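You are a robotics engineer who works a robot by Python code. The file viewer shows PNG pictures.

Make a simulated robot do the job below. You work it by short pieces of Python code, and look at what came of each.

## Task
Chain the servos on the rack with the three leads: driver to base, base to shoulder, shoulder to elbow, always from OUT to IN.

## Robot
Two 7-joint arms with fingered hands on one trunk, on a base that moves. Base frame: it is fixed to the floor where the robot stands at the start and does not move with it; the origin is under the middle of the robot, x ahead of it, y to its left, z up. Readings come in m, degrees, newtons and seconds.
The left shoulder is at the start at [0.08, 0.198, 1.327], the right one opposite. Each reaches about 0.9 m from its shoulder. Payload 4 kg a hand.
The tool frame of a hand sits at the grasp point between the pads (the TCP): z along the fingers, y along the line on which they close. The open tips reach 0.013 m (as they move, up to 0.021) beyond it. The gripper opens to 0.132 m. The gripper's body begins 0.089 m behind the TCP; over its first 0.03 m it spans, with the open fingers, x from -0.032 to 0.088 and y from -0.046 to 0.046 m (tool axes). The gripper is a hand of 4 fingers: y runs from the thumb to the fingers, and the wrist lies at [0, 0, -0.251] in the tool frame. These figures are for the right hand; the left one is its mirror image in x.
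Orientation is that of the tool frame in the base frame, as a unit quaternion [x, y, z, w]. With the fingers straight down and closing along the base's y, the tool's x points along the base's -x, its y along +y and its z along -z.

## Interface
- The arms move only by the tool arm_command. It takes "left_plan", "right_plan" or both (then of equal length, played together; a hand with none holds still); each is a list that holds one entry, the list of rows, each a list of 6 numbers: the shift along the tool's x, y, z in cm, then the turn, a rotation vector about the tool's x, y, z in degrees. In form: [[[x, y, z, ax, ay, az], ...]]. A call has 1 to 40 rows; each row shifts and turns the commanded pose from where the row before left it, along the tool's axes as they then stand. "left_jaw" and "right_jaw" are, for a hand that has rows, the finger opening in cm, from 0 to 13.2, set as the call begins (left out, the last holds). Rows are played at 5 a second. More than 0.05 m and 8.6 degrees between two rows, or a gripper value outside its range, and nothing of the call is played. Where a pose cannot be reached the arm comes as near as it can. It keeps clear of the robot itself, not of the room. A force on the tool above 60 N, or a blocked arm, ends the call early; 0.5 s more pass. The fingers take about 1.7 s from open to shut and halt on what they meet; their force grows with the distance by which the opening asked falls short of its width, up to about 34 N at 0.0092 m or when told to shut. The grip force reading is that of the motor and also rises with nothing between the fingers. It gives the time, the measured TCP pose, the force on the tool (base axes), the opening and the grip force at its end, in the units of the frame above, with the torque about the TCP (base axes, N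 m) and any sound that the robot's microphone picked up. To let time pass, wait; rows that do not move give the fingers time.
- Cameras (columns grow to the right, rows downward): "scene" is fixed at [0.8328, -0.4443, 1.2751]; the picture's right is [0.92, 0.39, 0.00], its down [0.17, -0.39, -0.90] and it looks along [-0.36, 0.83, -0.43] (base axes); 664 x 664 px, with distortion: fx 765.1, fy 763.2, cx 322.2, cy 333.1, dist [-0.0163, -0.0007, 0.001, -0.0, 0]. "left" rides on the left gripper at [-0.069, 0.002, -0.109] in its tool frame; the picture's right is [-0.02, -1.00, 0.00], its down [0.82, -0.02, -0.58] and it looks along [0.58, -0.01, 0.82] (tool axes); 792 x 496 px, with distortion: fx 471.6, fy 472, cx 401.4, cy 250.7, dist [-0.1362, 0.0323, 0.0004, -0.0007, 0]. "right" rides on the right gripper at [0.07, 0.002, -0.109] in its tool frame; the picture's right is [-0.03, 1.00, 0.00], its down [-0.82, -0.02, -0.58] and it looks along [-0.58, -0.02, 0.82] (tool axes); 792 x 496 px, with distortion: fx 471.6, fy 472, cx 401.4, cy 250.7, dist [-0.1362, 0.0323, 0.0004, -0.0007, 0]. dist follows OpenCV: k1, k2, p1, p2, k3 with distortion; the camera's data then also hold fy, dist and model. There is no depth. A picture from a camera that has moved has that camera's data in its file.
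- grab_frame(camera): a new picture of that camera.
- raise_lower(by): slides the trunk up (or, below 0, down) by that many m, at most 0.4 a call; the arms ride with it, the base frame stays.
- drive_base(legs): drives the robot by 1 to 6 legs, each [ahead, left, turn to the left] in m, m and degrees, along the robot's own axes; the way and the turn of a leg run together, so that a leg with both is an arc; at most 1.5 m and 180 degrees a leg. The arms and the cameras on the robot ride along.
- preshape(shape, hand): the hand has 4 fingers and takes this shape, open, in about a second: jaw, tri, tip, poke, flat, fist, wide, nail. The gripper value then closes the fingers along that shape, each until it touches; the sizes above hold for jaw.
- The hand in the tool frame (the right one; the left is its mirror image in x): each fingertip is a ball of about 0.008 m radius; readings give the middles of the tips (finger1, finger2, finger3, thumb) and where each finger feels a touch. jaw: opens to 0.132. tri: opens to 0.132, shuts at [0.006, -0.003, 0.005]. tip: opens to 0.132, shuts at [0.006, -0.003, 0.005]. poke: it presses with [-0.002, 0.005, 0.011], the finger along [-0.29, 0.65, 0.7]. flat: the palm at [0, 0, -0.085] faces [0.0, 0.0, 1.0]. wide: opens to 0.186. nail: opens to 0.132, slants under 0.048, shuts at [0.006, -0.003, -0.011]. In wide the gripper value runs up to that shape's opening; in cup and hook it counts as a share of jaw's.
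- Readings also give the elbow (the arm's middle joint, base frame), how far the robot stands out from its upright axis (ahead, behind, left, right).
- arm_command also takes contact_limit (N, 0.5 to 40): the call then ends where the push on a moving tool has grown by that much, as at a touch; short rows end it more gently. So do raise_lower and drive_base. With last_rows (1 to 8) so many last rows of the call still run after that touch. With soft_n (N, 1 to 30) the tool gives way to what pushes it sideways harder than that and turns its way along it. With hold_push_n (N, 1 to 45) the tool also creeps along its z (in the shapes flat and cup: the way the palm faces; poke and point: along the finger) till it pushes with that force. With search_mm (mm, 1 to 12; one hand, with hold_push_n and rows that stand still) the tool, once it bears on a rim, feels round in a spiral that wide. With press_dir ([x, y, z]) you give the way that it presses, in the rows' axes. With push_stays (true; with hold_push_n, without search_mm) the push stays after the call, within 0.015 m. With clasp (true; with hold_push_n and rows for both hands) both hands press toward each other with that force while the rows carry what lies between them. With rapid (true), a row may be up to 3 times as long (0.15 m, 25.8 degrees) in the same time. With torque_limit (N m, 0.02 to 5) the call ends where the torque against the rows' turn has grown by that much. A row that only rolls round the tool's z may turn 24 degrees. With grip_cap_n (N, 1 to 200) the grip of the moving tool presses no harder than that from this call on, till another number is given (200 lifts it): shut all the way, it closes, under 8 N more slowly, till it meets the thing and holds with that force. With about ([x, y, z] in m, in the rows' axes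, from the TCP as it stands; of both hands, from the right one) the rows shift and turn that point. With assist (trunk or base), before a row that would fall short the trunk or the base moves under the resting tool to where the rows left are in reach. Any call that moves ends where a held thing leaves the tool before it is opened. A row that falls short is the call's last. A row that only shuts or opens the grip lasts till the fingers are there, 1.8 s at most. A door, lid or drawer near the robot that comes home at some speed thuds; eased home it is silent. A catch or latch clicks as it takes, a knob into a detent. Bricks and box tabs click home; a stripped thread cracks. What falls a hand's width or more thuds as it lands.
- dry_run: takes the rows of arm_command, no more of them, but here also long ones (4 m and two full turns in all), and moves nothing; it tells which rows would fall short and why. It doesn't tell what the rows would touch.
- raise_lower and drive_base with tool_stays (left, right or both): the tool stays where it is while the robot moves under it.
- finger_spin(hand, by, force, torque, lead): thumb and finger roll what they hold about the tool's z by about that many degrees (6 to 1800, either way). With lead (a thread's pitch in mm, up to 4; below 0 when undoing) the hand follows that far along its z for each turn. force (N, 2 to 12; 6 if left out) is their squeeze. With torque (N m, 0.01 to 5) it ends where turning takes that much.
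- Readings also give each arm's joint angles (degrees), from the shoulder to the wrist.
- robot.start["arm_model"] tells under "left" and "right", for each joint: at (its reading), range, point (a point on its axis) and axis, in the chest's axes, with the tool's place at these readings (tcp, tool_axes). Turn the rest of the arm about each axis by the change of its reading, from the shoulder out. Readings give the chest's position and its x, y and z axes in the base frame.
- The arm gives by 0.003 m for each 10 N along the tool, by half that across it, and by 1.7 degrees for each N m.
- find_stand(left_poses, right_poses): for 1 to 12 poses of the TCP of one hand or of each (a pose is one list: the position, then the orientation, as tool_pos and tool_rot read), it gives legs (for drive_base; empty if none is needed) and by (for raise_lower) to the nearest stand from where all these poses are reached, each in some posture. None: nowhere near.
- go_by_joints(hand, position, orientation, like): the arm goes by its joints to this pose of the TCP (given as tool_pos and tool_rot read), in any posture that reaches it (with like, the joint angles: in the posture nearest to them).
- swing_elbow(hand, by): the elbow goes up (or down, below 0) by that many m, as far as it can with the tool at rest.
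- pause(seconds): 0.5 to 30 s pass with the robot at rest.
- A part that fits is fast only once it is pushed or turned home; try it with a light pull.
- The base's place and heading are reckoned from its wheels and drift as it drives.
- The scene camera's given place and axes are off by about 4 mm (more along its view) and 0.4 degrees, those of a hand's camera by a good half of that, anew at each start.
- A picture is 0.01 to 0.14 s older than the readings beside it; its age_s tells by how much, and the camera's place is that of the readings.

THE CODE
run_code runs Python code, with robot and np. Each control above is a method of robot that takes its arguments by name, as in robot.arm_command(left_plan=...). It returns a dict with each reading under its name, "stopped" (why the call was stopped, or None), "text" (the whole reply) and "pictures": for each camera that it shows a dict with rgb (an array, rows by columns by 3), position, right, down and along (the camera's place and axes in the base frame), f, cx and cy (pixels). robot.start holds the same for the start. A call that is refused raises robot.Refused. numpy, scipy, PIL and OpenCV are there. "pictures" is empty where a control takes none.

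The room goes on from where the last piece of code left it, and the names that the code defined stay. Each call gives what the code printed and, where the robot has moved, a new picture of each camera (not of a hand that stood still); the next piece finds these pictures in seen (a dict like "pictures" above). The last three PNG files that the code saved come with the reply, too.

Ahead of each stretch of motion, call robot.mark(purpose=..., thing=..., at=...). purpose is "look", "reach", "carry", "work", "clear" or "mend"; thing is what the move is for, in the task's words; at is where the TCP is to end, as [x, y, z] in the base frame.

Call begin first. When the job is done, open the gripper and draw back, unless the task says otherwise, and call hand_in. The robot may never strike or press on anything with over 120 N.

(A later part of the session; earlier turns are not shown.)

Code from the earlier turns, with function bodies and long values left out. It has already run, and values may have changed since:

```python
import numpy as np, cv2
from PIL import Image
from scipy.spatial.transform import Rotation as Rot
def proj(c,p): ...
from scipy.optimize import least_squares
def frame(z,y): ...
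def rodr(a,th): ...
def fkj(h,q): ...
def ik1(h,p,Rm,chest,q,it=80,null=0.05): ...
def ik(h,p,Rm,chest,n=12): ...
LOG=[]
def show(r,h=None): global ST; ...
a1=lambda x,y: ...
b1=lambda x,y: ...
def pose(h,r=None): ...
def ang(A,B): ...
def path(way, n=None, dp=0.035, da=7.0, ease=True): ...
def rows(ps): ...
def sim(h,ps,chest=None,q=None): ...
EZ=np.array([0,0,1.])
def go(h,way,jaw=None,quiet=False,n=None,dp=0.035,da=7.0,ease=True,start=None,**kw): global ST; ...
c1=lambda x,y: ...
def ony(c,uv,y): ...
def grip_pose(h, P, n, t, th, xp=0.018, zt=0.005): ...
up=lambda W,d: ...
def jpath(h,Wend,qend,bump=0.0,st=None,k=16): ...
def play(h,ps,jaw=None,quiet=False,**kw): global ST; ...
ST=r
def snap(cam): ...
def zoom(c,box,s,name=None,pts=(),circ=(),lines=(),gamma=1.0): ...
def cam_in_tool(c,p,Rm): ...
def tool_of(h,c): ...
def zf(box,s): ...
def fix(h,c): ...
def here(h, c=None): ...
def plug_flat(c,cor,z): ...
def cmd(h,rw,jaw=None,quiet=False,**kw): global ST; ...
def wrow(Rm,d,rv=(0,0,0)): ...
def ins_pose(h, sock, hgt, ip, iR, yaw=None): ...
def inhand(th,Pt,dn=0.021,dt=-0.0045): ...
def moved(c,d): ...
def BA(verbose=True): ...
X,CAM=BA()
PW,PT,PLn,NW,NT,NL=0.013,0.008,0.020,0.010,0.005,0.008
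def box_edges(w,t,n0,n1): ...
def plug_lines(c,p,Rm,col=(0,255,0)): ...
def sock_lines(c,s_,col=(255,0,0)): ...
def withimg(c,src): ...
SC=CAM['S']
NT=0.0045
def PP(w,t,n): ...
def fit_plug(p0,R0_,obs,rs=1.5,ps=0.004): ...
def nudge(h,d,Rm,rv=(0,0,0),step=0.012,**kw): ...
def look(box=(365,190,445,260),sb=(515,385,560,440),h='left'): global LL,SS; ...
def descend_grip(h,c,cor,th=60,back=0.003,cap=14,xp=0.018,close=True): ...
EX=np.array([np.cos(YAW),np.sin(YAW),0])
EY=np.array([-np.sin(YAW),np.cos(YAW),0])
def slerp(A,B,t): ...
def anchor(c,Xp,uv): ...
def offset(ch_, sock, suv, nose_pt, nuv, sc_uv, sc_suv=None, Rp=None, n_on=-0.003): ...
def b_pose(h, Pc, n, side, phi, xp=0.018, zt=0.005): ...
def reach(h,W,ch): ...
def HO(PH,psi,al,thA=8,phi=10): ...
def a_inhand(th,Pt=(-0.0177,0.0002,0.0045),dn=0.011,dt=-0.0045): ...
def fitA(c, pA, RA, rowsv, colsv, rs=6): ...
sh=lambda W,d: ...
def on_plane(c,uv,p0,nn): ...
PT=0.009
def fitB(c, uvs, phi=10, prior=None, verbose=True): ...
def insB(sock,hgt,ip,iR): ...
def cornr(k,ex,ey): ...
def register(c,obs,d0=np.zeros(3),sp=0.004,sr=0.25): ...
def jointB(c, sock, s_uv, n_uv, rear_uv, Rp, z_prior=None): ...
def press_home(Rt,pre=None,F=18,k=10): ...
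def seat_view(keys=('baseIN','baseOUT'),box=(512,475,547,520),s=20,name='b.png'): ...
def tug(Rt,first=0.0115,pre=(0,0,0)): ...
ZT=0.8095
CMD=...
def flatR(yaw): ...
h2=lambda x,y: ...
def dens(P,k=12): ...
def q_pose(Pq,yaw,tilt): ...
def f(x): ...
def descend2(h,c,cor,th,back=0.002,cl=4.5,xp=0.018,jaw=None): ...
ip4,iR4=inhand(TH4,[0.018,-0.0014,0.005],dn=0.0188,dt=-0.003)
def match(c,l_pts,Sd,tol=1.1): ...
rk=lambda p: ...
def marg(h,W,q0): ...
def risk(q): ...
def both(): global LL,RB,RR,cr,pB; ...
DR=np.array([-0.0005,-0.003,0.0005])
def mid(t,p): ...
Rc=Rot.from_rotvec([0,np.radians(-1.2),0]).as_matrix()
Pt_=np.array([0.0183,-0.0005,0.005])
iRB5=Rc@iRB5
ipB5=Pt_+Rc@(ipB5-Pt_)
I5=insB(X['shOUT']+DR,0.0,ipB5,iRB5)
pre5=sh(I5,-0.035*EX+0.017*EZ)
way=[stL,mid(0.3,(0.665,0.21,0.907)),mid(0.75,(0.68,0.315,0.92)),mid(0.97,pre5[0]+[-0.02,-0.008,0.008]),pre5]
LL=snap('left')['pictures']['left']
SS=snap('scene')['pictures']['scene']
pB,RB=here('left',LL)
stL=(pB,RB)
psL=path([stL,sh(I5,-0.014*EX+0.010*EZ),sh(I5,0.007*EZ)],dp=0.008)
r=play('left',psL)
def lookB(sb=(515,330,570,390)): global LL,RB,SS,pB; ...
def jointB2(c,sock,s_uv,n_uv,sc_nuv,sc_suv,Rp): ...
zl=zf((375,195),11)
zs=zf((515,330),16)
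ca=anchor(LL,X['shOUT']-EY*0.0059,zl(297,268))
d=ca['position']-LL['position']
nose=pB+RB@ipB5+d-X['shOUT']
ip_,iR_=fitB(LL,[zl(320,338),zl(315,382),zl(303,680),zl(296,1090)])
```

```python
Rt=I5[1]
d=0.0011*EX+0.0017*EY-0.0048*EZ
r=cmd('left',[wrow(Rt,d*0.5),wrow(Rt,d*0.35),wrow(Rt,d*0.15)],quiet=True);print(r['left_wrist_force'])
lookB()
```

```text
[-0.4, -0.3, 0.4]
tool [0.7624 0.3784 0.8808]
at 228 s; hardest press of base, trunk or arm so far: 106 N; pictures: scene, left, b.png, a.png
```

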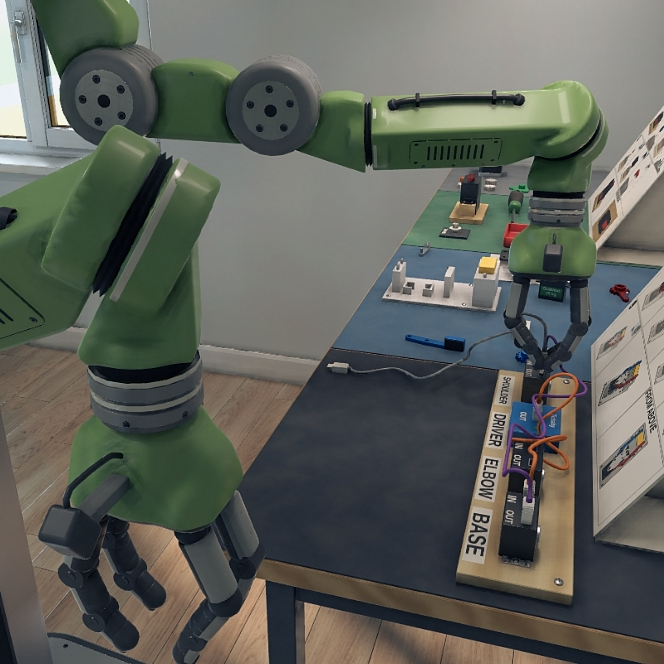

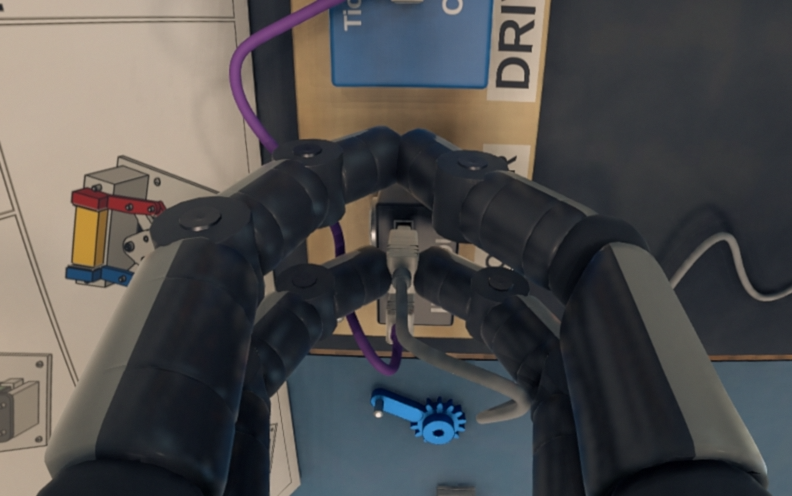

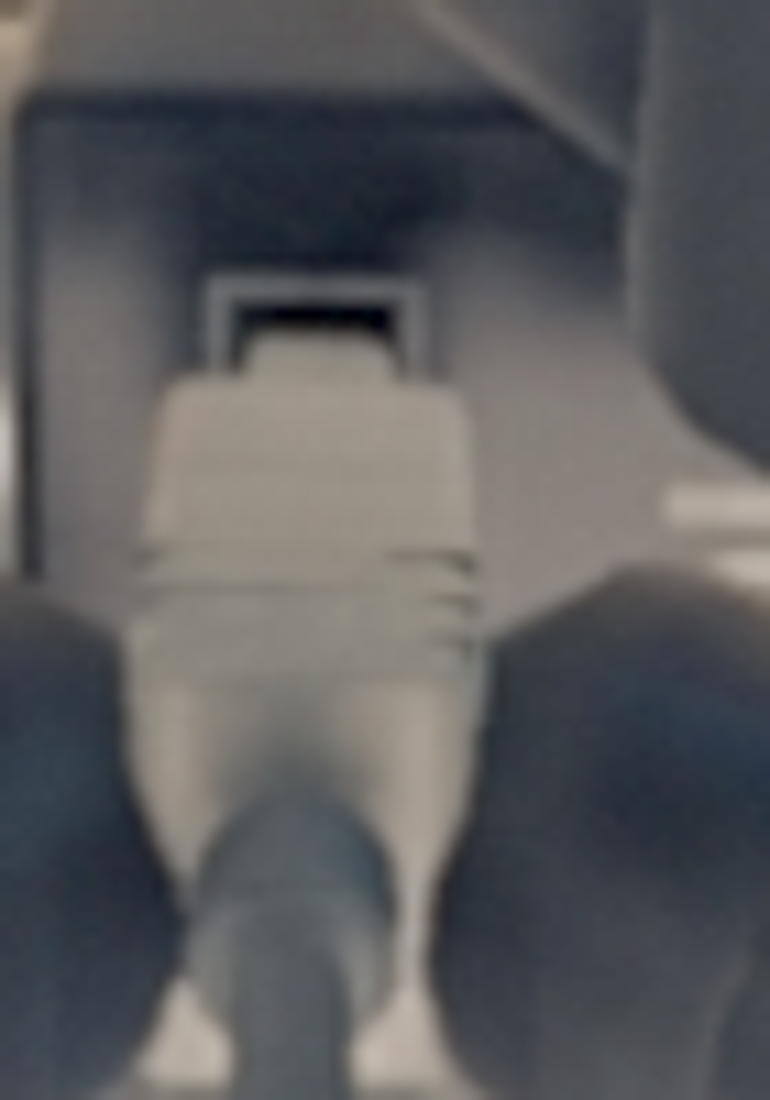

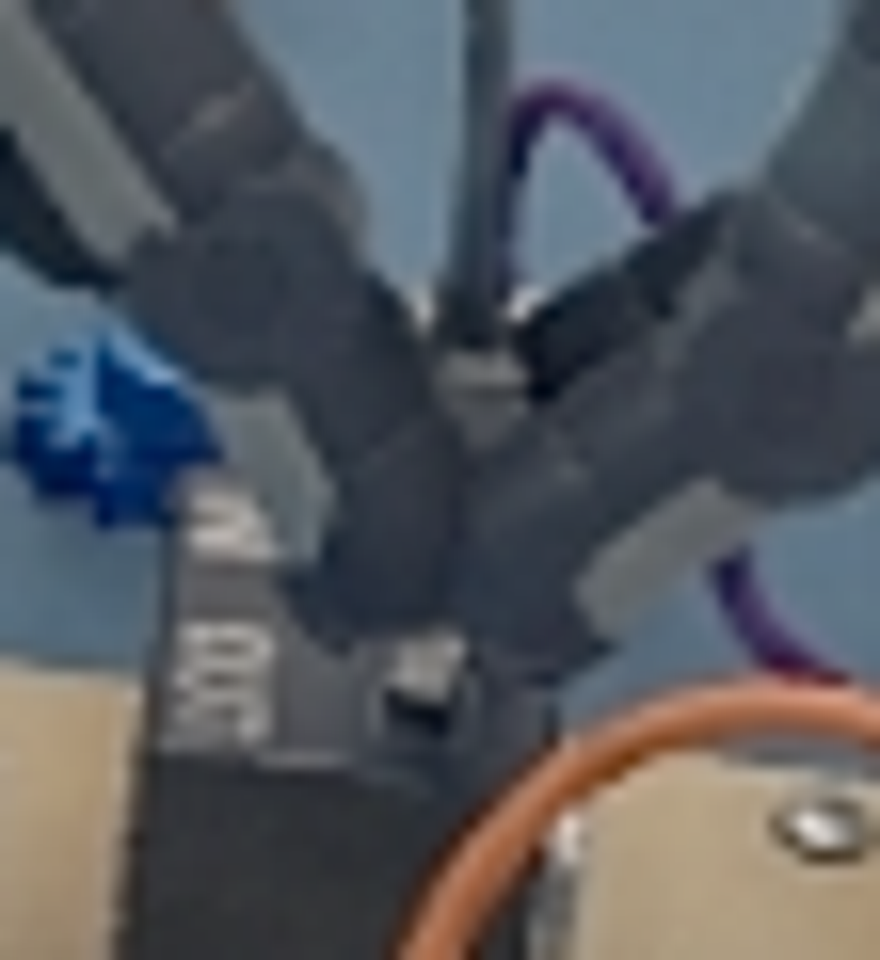

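```python
x=jointB2(LL,'shOUT',zl(318,283),zl(320,333),zs(421,696),zs(422,705),RB@iRB5)
corr=-np.r_[x[:2],0]*0.7
if np.linalg.norm(corr)<0.0012:
    robot.mark(purpose='work',thing='push the grey plug into the shoulder servo OUT socket',at=[float(v) for v in I5[0]-0.008*EZ])
    r=cmd('left',[wrow(Rt,corr-0.0008*EZ)]+[wrow(Rt,-0.0015*EZ)]*7,contact_limit=6)
    lookB()
```

```text
nose rel socket: ahead -0.17 left -0.85 up 3.44 mm [-0. -0. -0. -0.]
time: 231.6
left_tool_pos: [0.7626, 0.3806, 0.8761]
left_tool_rot: [0.672, 0.735, -0.043, 0.08]
left_wrist_force: [-0.4, 0.0, 2.4]
left_wrist_torque: [0.03, -0.02, 0.03]
left_width: 0.0
left_grip_force: 14.2
left_shape: tip
left_fingertips: [[-0.0179, 0.0055, 0.0071], [0.0178, 0.0087, 0.0047], [0.0188, -0.01, 0.0053], [-0.0183, -0.0044, 0.006]]
left_touch: [-, [0.018, 0.0044, 0.0057], [0.0184, -0.0051, 0.0049], -]
left_joint angles: [18.8, 15.2, 59.1, 18.0, 47.2, -112.5, 23.2]
left_elbow: [0.4562, 0.323, 1.1523]
left joints allow a turn about the tool's z of: [210.0, -150.0]
chest position: [0.1769, 0.0552, 1.3214]
hardest press of base, trunk or arm so far: 106 N
stops so far: 1
stopped in row 8 (left hand): the force on the tool changed by as much as was asked; the commanded pose now lies on the row's line, as far along as the tool got
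tool [0.7632 0.3782 0.8757]
at 234 s; hardest press of base, trunk or arm so far: 106 N; pictures: scene, left, b.png, a.png
```

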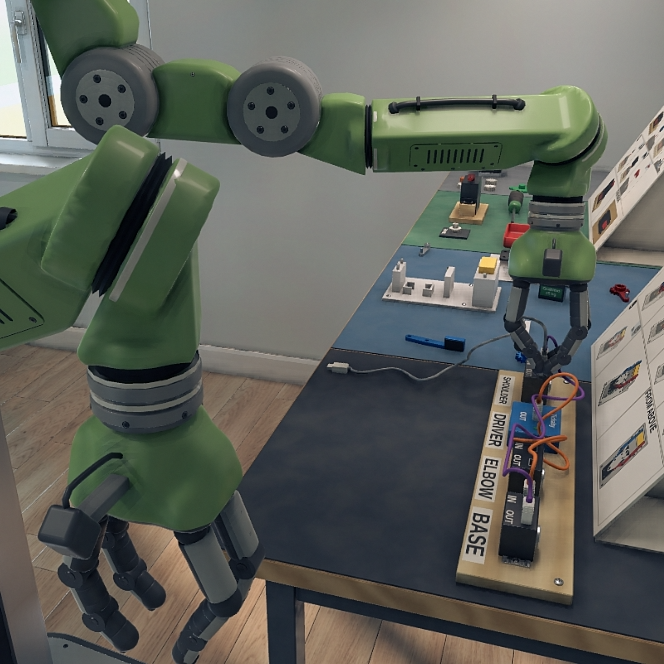

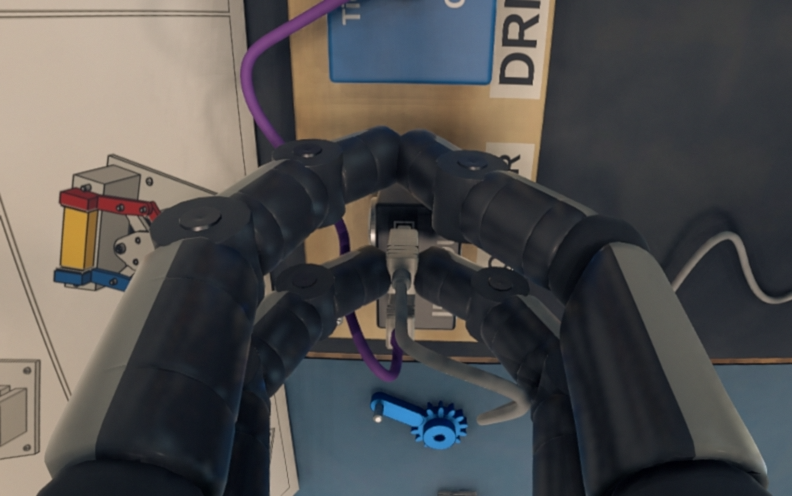

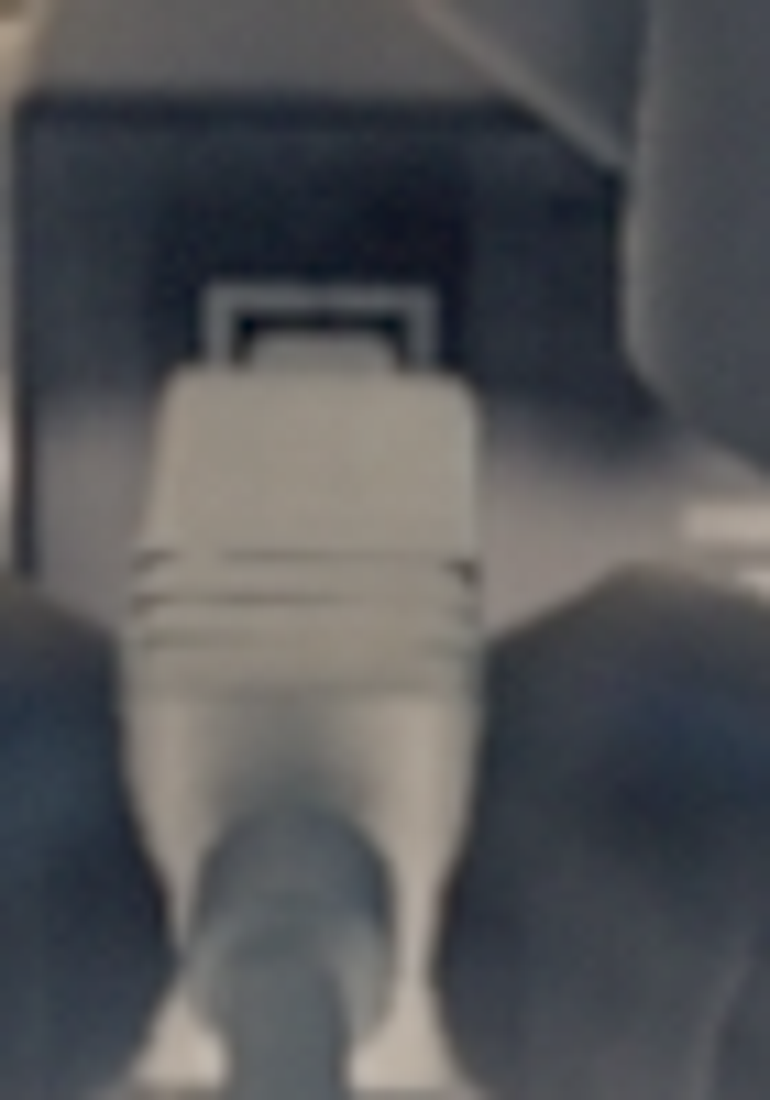

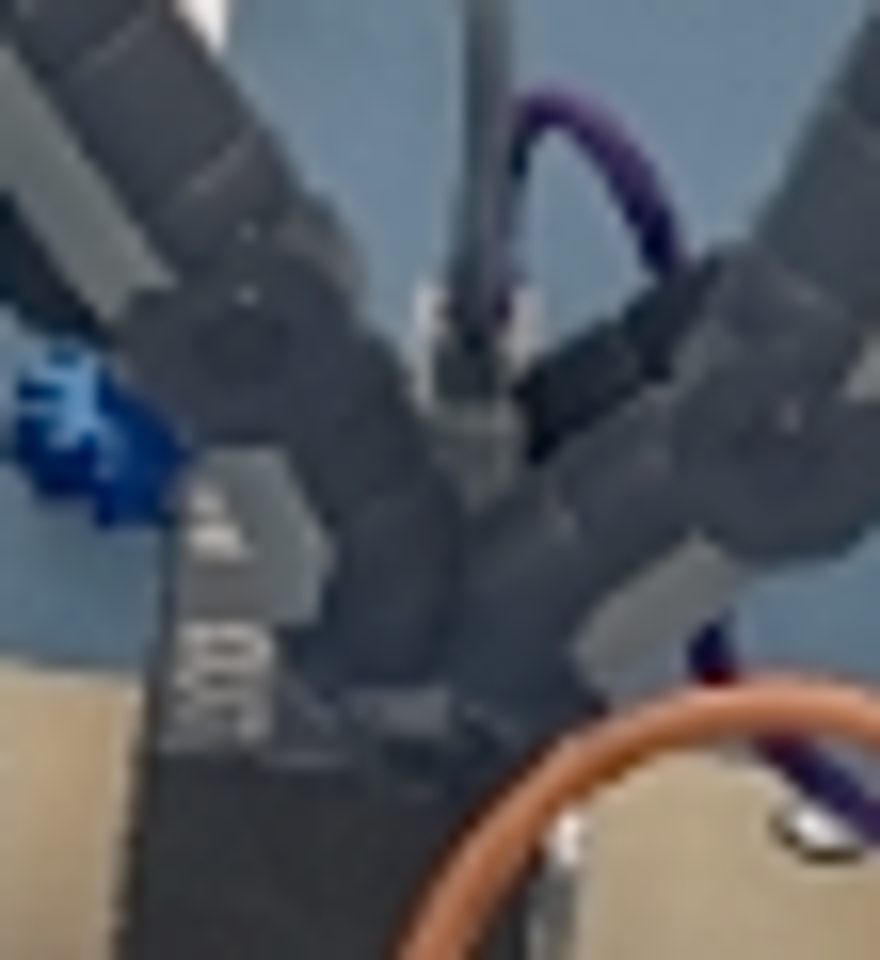

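```python
ok=press_home(Rt,pre=-0.001*EX)
print(ok,[l for l in ST['text'].split('\n') if 'leant' in l])
if ok:
    tug(Rt,0.0155)
lookB()
```

```text
time: 238.3
left_tool_pos: [0.764, 0.3792, 0.867]
left_tool_rot: [0.672, 0.736, -0.038, 0.079]
left_wrist_force: [-1.7, -1.9, 17.4]
left_mean force: [-1.23, -0.6, 14.88]
left_wrist_torque: [0.25, 0.07, 0.03]
left_width: 0.0
left_grip_force: 24.7
left_shape: tip
left_fingertips: [[-0.0179, 0.0055, 0.0071], [0.0179, 0.008, 0.0041], [0.0183, -0.0104, 0.0038], [-0.0182, -0.0037, 0.0046]]
left_touch: [-, [0.0184, 0.0044, 0.0041], [0.0184, -0.0044, 0.004], -]
left_joint angles: [18.6, 15.5, 57.2, 18.5, 45.8, -110.5, 22.2]
left_elbow: [0.4579, 0.3213, 1.145]
left joints allow a turn about the tool's z of: [200.0, -150.0]
chest position: [0.174, 0.0524, 1.322]
heard: snap
hardest press of base, trunk or arm so far: 106 N
stops so far: 1
True []
[1.03, -0.46, -5.49] [0.763, 0.38, 0.8701]
tool [0.7617 0.3797 0.8717]
at 242 s; hardest press of base, trunk or arm so far: 106 N; pictures: scene, left, b.png, a.png
```

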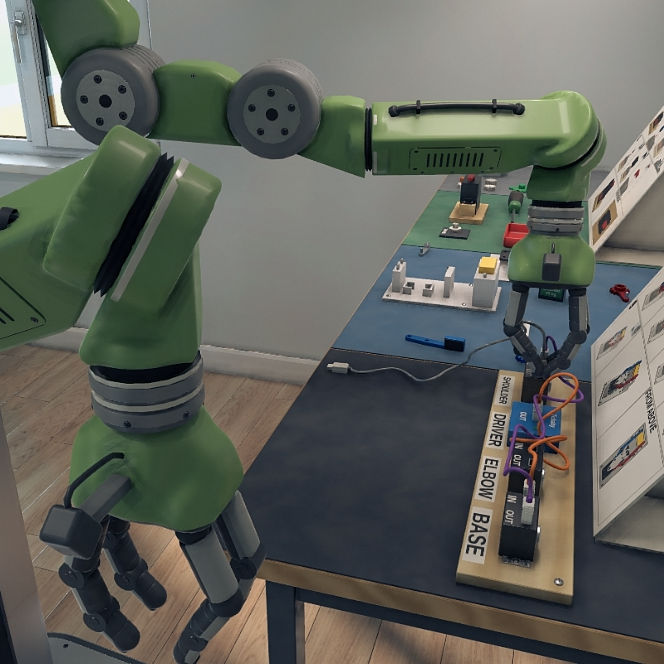

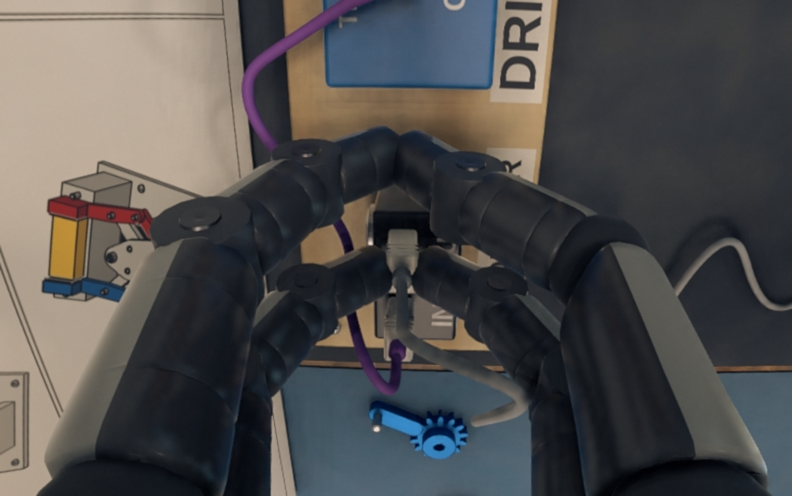

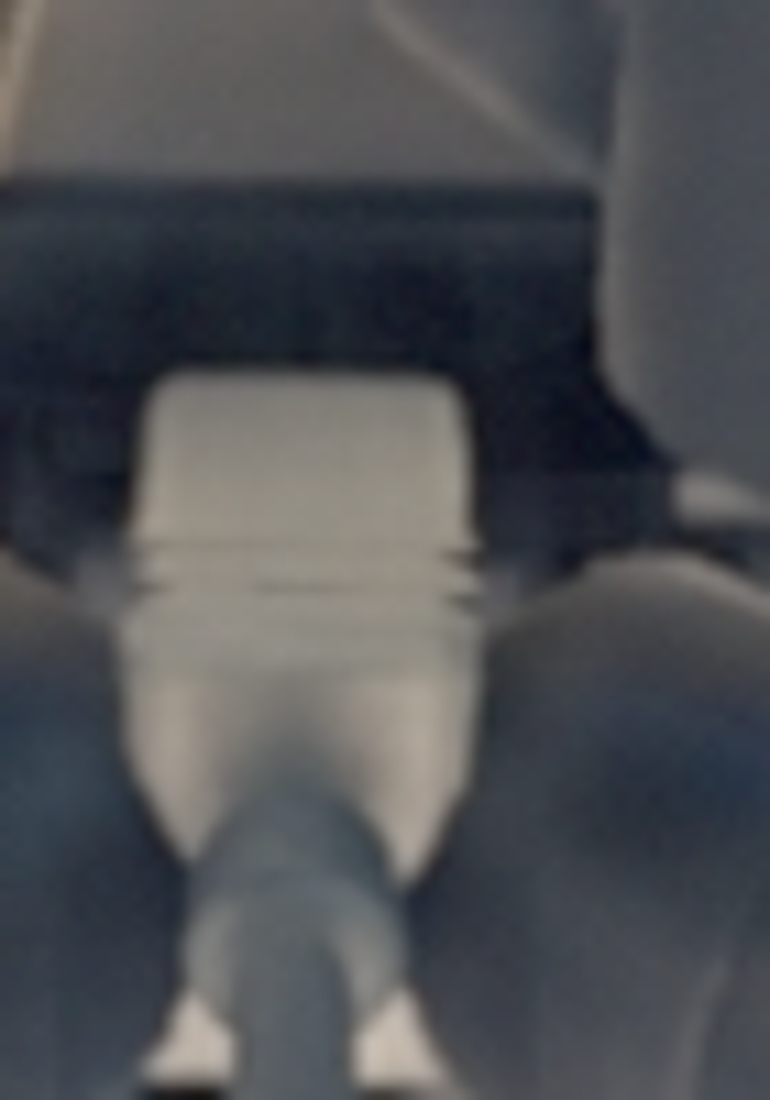

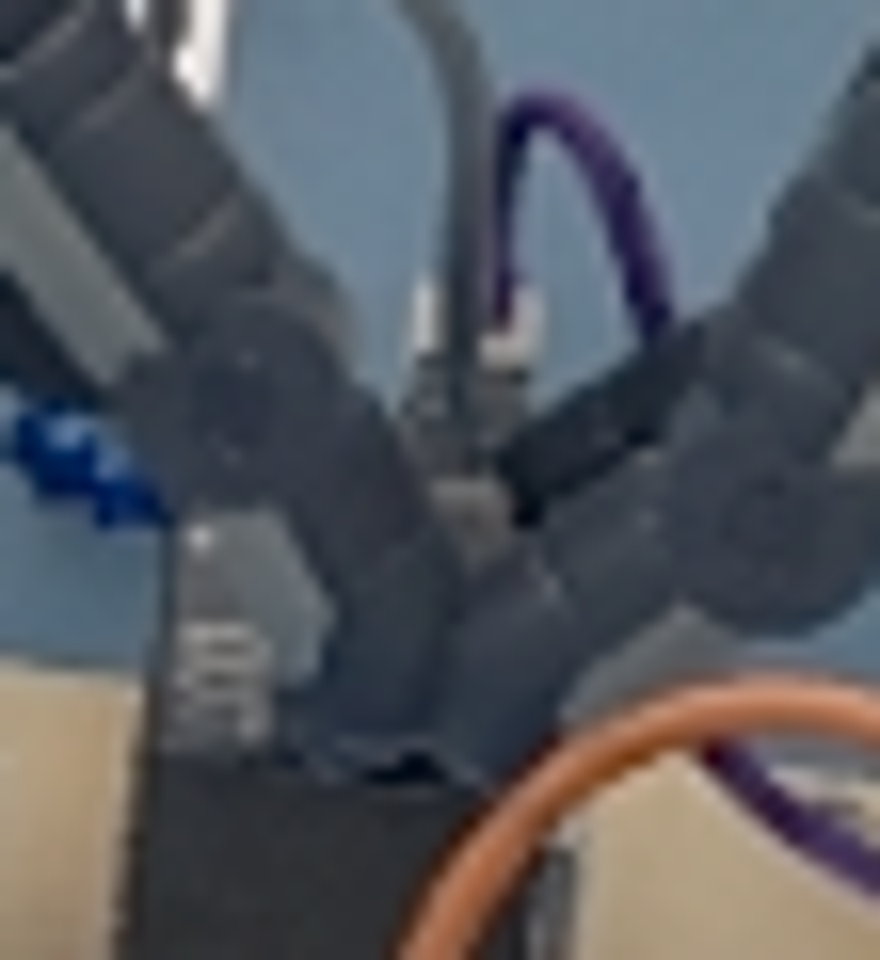

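```python
r=cmd('left',[wrow(Rt,-0.0028*EZ)],quiet=True);print(r['left_wrist_force'])
st=here('left')
Wc=sh(st,-0.022*EY+0.075*EZ-0.02*EX)
robot.mark(purpose='clear',thing='grey plug in the shoulder servo OUT socket',at=[float(v) for v in Wc[0]])
ps=[st,st,st]+path([st,sh(st,-0.012*EY+0.014*EZ),sh(st,-0.02*EY+0.045*EZ-0.004*EX),Wc],dp=0.018)[1:]
r=play('left',ps,jaw=2.2);print([l for l in r['text'].split('\n') if 'leant' in l or 'heard' in l])
LL=snap('left')['pictures']['left'];SS=snap('scene')['pictures']['scene']
seat_view(('shIN','shOUT'),box=(522,335,559,385),s=17)
zoom(SS,(310,290,600,540),4.5,'a.png',gamma=0.8)
Image.fromarray(LL['rgb']).resize((1584,992),Image.LANCZOS).save('c.png')
```

```text
[1.9, -1.4, -1.7]
time: 248.4
left_tool_pos: [0.744, 0.3555, 0.9449]
left_tool_rot: [0.672, 0.735, -0.043, 0.08]
left_wrist_force: [0.2, 0.0, -0.1]
left_wrist_torque: [0.04, 0.03, -0.02]
left_width: 0.0225
left_grip_force: 0.0
left_shape: tip
left_fingertips: [[-0.018, 0.0197, 0.0045], [0.018, 0.019, 0.0064], [0.0181, -0.0189, 0.0049], [-0.0181, -0.0188, 0.0053]]
left_joint angles: [16.8, 6.3, 77.9, 16.2, 53.9, -124.1, 33.1]
left_elbow: [0.4381, 0.309, 1.1759]
left joints allow a turn about the tool's z of: [240.0, -140.0]
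chest position: [0.1767, 0.0544, 1.3231]
hardest press of base, trunk or arm so far: 106 N
stops so far: 1
stopped: None err mm [-1.4 -1.1 -0.4] deg 0.14
[]
at 248 s; hardest press of base, trunk or arm so far: 106 N; pictures: scene, left, b.png, a.png, c.png
```

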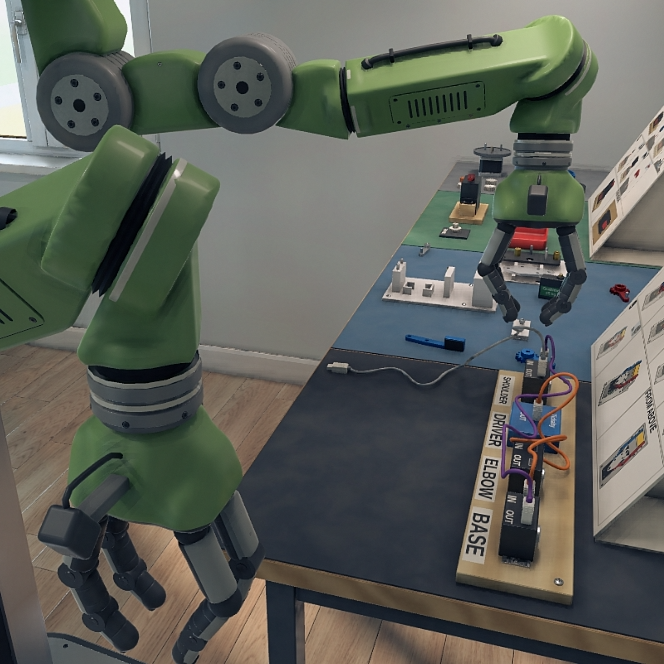

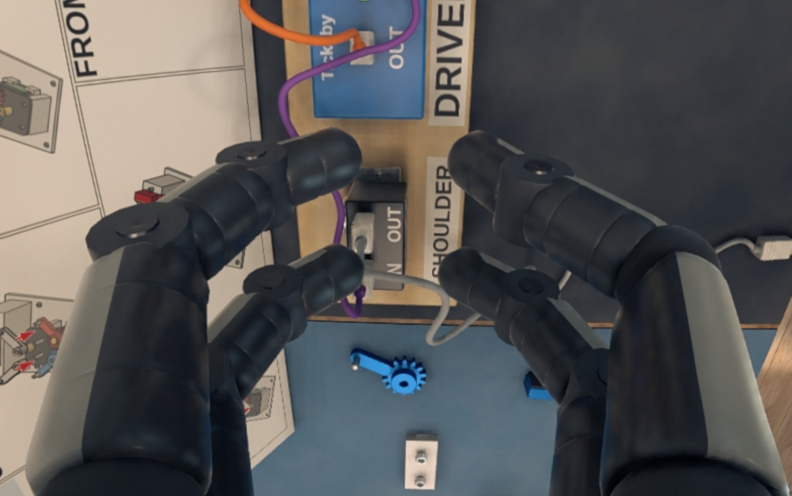

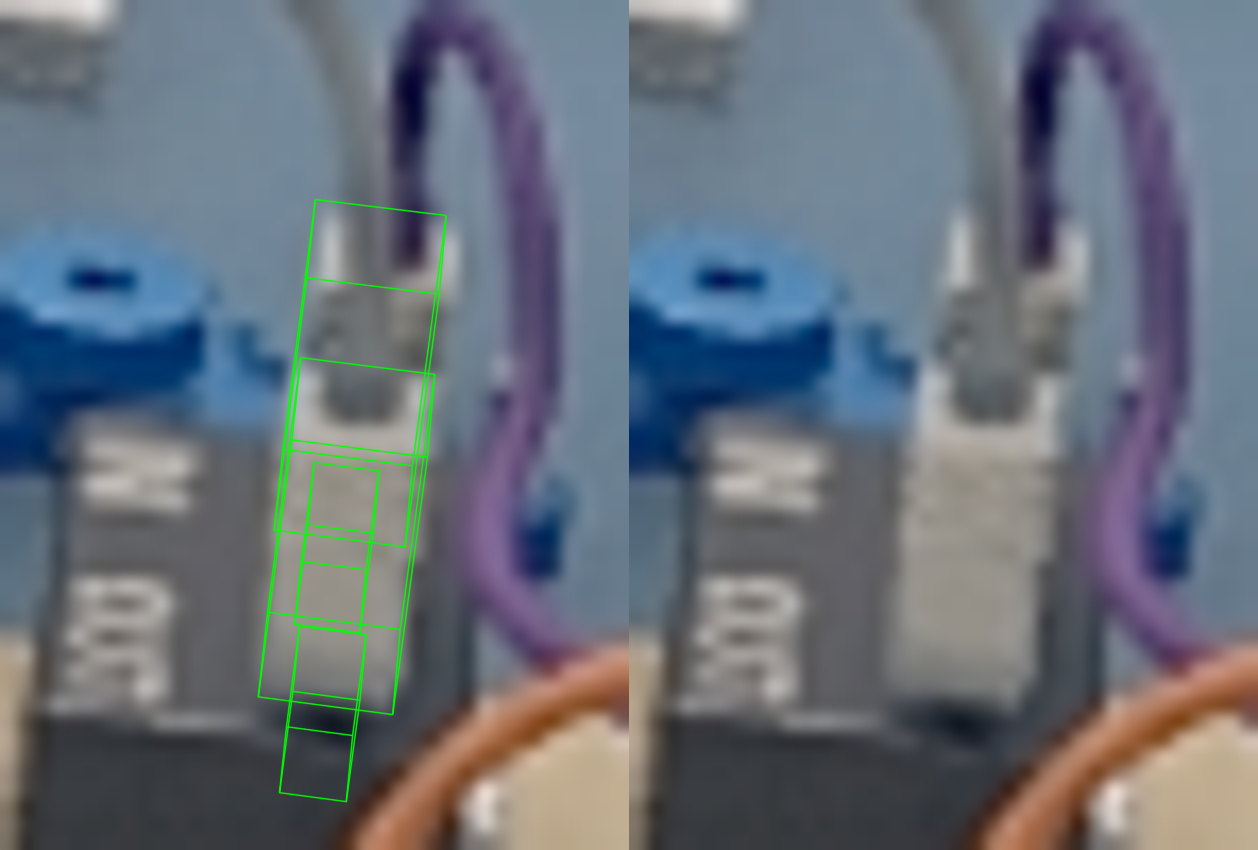

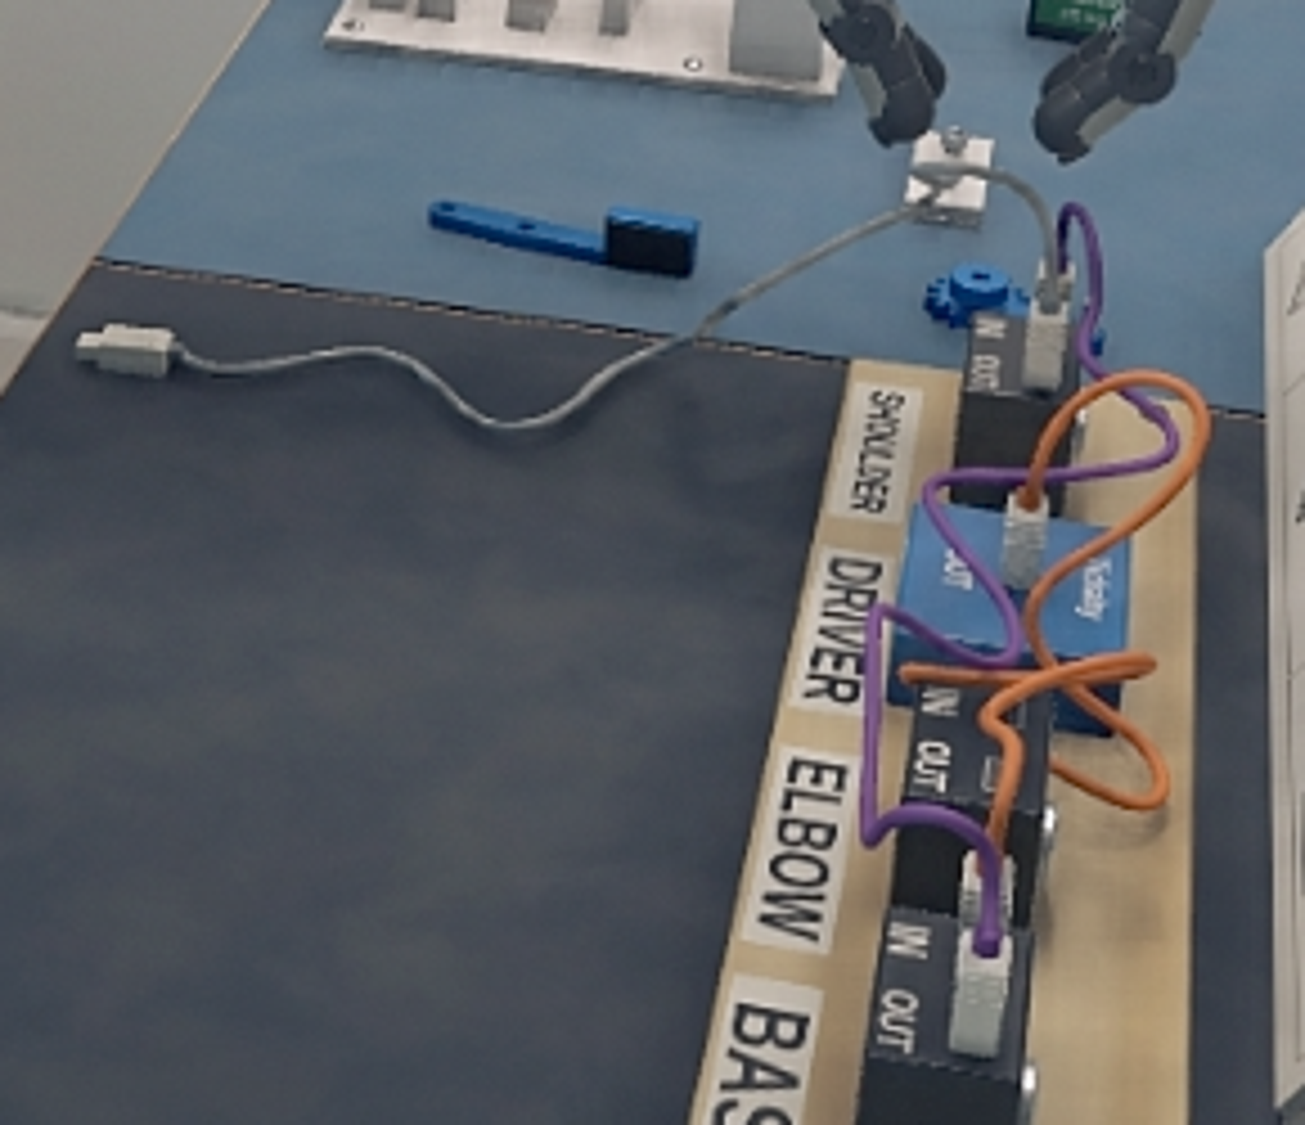

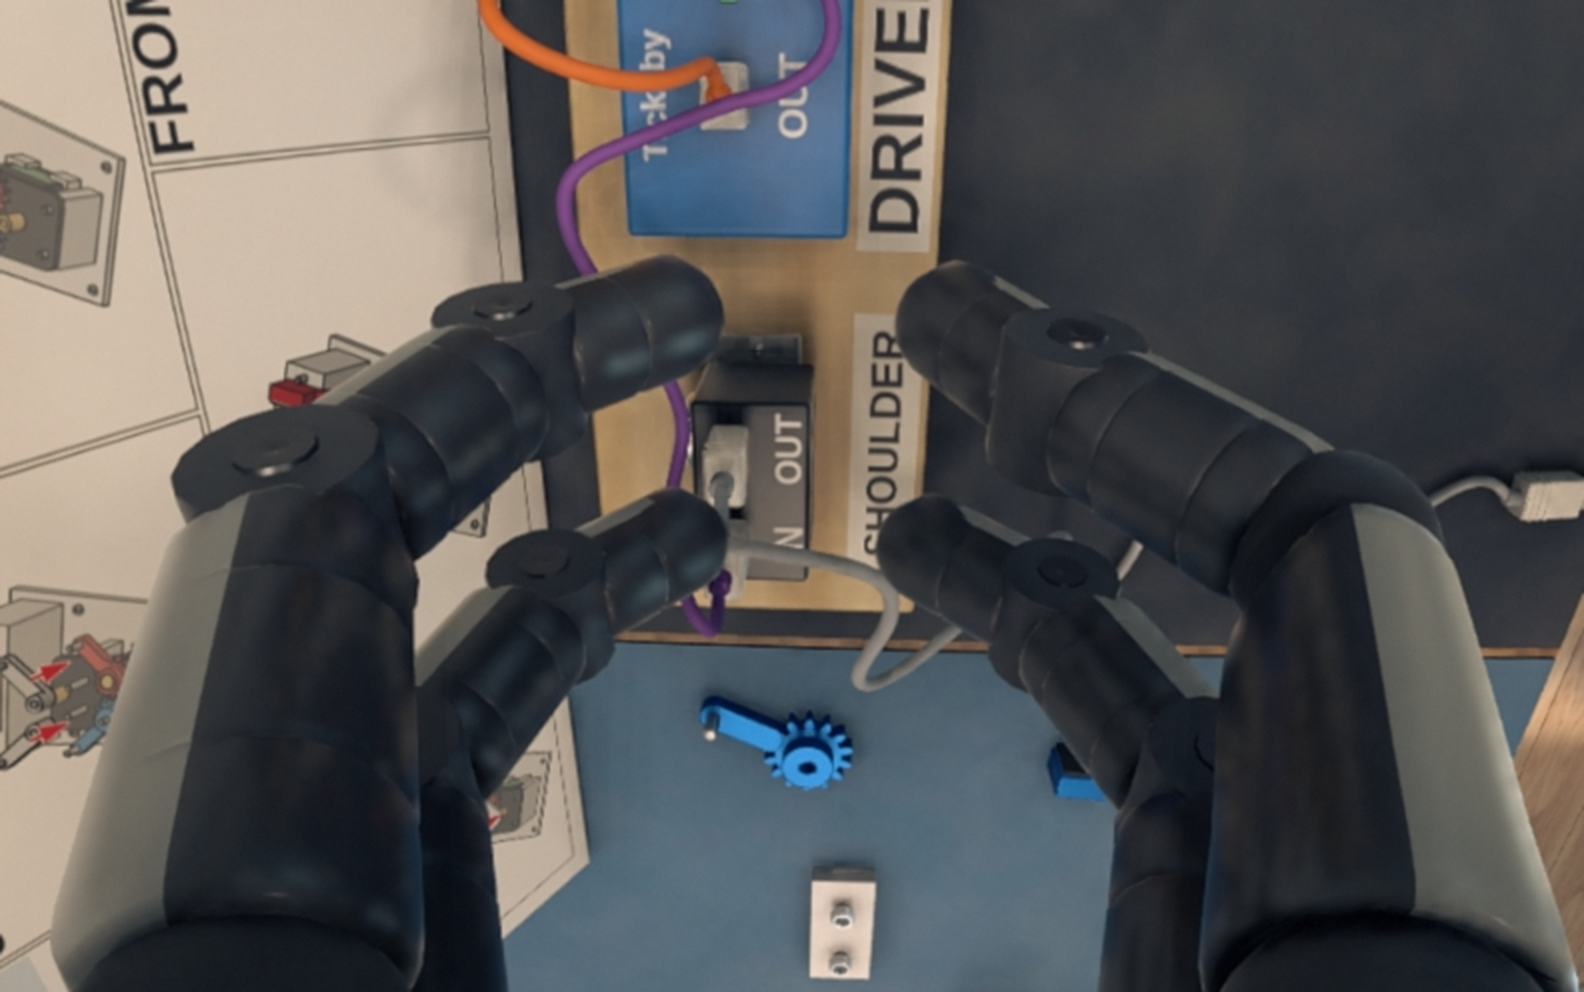

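```python
seenq=sorted({(round(l['left_joint angles'][0]),round(l['left_joint angles'][1])) for l in LOG if l['left_joint angles'][1]<-25}|{(round(-l['right_joint angles'][0]),round(l['right_joint angles'][1])) for l in LOG if l['right_joint angles'][1]<-25});print(seenq)
z_=zf((310,290),4.5)
ob=[(PP(-PW/2,PT/2,-NL-PLn),z_(174,330)),(PP(PW/2,PT/2,-NL-PLn),z_(163,351)),(PP(-PW/2,PT/2,-NL),z_(110,323)),(PP(PW/2,PT/2,-NL),z_(98,343)),(PP(NW/2,NT/2,0),z_(76,343))]
def f(x):
    p=np.array([x[0],x[1],ZT-0.0045]);Rm=flatR(x[2]);return np.concatenate([proj(SC,p+Rm@a)-uv for a,uv in ob])
s_=least_squares(f,[0.48,0.40,3.3],x_scale=[1e-3,1e-3,1e-2]);print(s_.x[:2],np.degrees(s_.x[2]),s_.fun.round(1))
pD=np.array([*s_.x[:2],ZT-0.0045]);RD=flatR(s_.x[2]);pcD=pD+RD@PP(0,0,-0.018);nD=RD[:,2];print('centre',pcD)
ch0=np.array(ST['chest position'])
dirn=lambda a:np.array([np.cos(np.radians(a)),np.sin(np.radians(a)),0])
Gv=grip_pose('left',np.r_[pcD[:2],ZT],nD,EZ,5)
I6=ins_pose('left',X['elbIN'],0.0,ip4,iR4)
for dv_ in [(-0.05,0.11,0),(-0.08,0.10,0),(-0.05,0.14,0),(0,0,0.1)]:
    ch=ch0+dv_
    print(dv_,'pick',[ (m_,q_.round().astype(int).tolist()) for m_,q_ in [marg('left',Gv,[10,-35,70,70,45,-130,-70]),marg('left',up(Gv,0.04),[10,-35,70,70,45,-130,-70])]],'ins',marg('left',I6,[-10,-10,50,60,10,-100,-60])[0])
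    for Ps in [(0.58,0.15),(0.62,0.15)]:
        out=[]
        for ps_ in (-85,-100,-115,-130):
            Gd=grip_pose('left',[*Ps,ZT],dirn(ps_),EZ,68);m_,q_=marg('left',Gd,[5,10,40,30,110,-120,20]);out.append((ps_,m_,round(reach('left',Gd,ch),2),q_.round().astype(int).tolist() if ps_==-100 else ''))
        print('   ',Ps,out)
ch=ch0
```

```text
[(-33, -46), (-33, -43), (-29, -25), (-28, -32), (-28, -31), (-28, -30), (-28, -29), (-7, -27), (-4, -37), (-4, -36), (-4, -35), (-4, -34), (-2, -34), (0, -29), (0, -28), (12, -26), (12, -25), (22, -26), (38, -43), (50, -36)]
[0.4879 0.3949] 186.78434144324333 [ 0.3  0.2  0.3 -0.  -0.  -0.1  0.  -0.2 -0.6  0.1]
centre [0.5058 0.397  0.805 ]
(-0.05, 0.11, 0) pick [(27, [7, -38, 64, 73, 47, -131, -43]), (23, [7, -42, 71, 74, 54, -139, -37])] ins 43
    (0.58, 0.15) [(-85, 51, np.float64(0.54), ''), (-100, 38, np.float64(0.58), [2, 2, 31, 41, 105, -117, 21]), (-115, 28, np.float64(0.62), ''), (-130, -99, np.float64(0.66), '')]
    (0.62, 0.15) [(-85, 47, np.float64(0.56), ''), (-100, 37, np.float64(0.61), [2, 17, 17, 39, 104, -116, 19]), (-115, -99, np.float64(0.65), ''), (-130, -99, np.float64(0.69), '')]
(-0.08, 0.1, 0) pick [(28, [8, -33, 67, 64, 46, -128, -45]), (21, [8, -36, 73, 65, 52, -137, -39])] ins 42
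    (0.58, 0.15) [(-85, 47, np.float64(0.56), ''), (-100, 37, np.float64(0.6), [3, 14, 21, 39, 105, -118, 20]), (-115, 20, np.float64(0.64), ''), (-130, -99, np.float64(0.68), '')]
    (0.62, 0.15) [(-85, 44, np.float64(0.59), ''), (-100, 30, np.float64(0.63), [3, 31, 5, 32, 103, -115, 13]), (-115, -99, np.float64(0.68), ''), (-130, -99, np.float64(0.72), '')]
(-0.05, 0.14, 0) pick [(27, [1, -39, 64, 74, 48, -131, -37]), (23, [1, -42, 71, 74, 54, -139, -31])] ins 42
    (0.58, 0.15) [(-85, 53, np.float64(0.54), ''), (-100, 41, np.float64(0.58), [-2, 3, 29, 43, 103, -112, 20]), (-115, 30, np.float64(0.62), ''), (-130, -99, np.float64(0.66), '')]
    (0.62, 0.15) [(-85, 48, np.float64(0.56), ''), (-100, 38, np.float64(0.61), [-2, 18, 15, 40, 103, -111, 18]), (-115, -99, np.float64(0.65), ''), (-130, -99, np.float64(0.7), '')]
(0, 0, 0.1) pick [(36, [30, -29, 43, 72, 34, -111, -77]), (32, [30, -34, 50, 76, 38, -119, -73])] ins 53
    (0.58, 0.15) [(-85, 38, np.float64(0.6), ''), (-100, 27, np.float64(0.63), [19, 19, 6, 29, 97, -122, -2]), (-115, -99, np.float64(0.66), ''), (-130, -99, np.float64(0.69), '')]
    (0.62, 0.15) [(-85, 34, np.float64(0.62), ''), (-100, -99, np.float64(0.66), [17, 32, -6, 28, 96, -119, -4]), (-115, -99, np.float64(0.69), ''), (-130, -99, np.float64(0.72), '')]
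at 248 s; hardest press of base, trunk or arm so far: 106 N; pictures: none, as the robot has not moved
```

```python
robot.mark(purpose='reach',thing='free plug of the grey lead (shoulder to elbow): stand where it is in easy reach',at=[float(v) for v in pose('left')[0]])
r=robot.drive_base(legs=[[-0.07,0.15,0]],tool_stays='both');show(r);CMD.clear()
LL=snap('left')['pictures']['left']
Image.fromarray(LL['rgb']).resize((1584,992),Image.LANCZOS).save('c.png')
```

```text
time: 252.5
left_tool_pos: [0.7452, 0.3526, 0.946]
left_tool_rot: [0.673, 0.734, -0.043, 0.078]
left_wrist_force: [0.2, 0.7, 0.0]
left_wrist_torque: [0.02, -0.02, 0.01]
left_width: 0.0225
left_grip_force: 0.0
left_shape: tip
left_fingertips: [[-0.018, 0.0197, 0.0045], [0.018, 0.019, 0.0064], [0.0181, -0.0189, 0.0049], [-0.0181, -0.0188, 0.0053]]
left_joint angles: [-0.7, 23.6, 63.2, 10.1, 47.4, -114.0, 43.9]
left_elbow: [0.4202, 0.3999, 1.1938]
right_tool_pos: [0.6081, -0.1511, 0.9108]
right_tool_rot: [0.745, -0.667, 0.01, 0.01]
right_wrist_force: [1.4, -0.7, 0.1]
right_wrist_torque: [0.04, -0.03, 0.0]
right_width: 0.0234
right_grip_force: 0.0
right_shape: tip
right_fingertips: [[0.0183, 0.0202, 0.005], [-0.0184, 0.0199, 0.0055], [-0.0182, -0.0199, 0.0054], [0.0185, -0.0199, 0.0054]]
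right_joint angles: [19.9, -4.5, 61.5, 53.0, 123.9, 140.7, -81.1]
right_elbow: [0.3236, -0.0437, 1.0956]
trunk travel left (down, up): [-0.731, 0.109]
robot x, y, heading: [0.1069, 0.207, 0.2]
stands out: [0.7, 0.275, 0.275, 0.449]
chest position: [0.1077, 0.203, 1.3213]
chest axes: [[1.0, 0.0042, -0.0029], [-0.0042, 1.0, 0.0009], [0.0029, -0.0008, 1.0]]
hardest press of base, trunk or arm so far: 106 N
stops so far: 1
at 252 s; hardest press of base, trunk or arm so far: 106 N; pictures: scene, c.png
```

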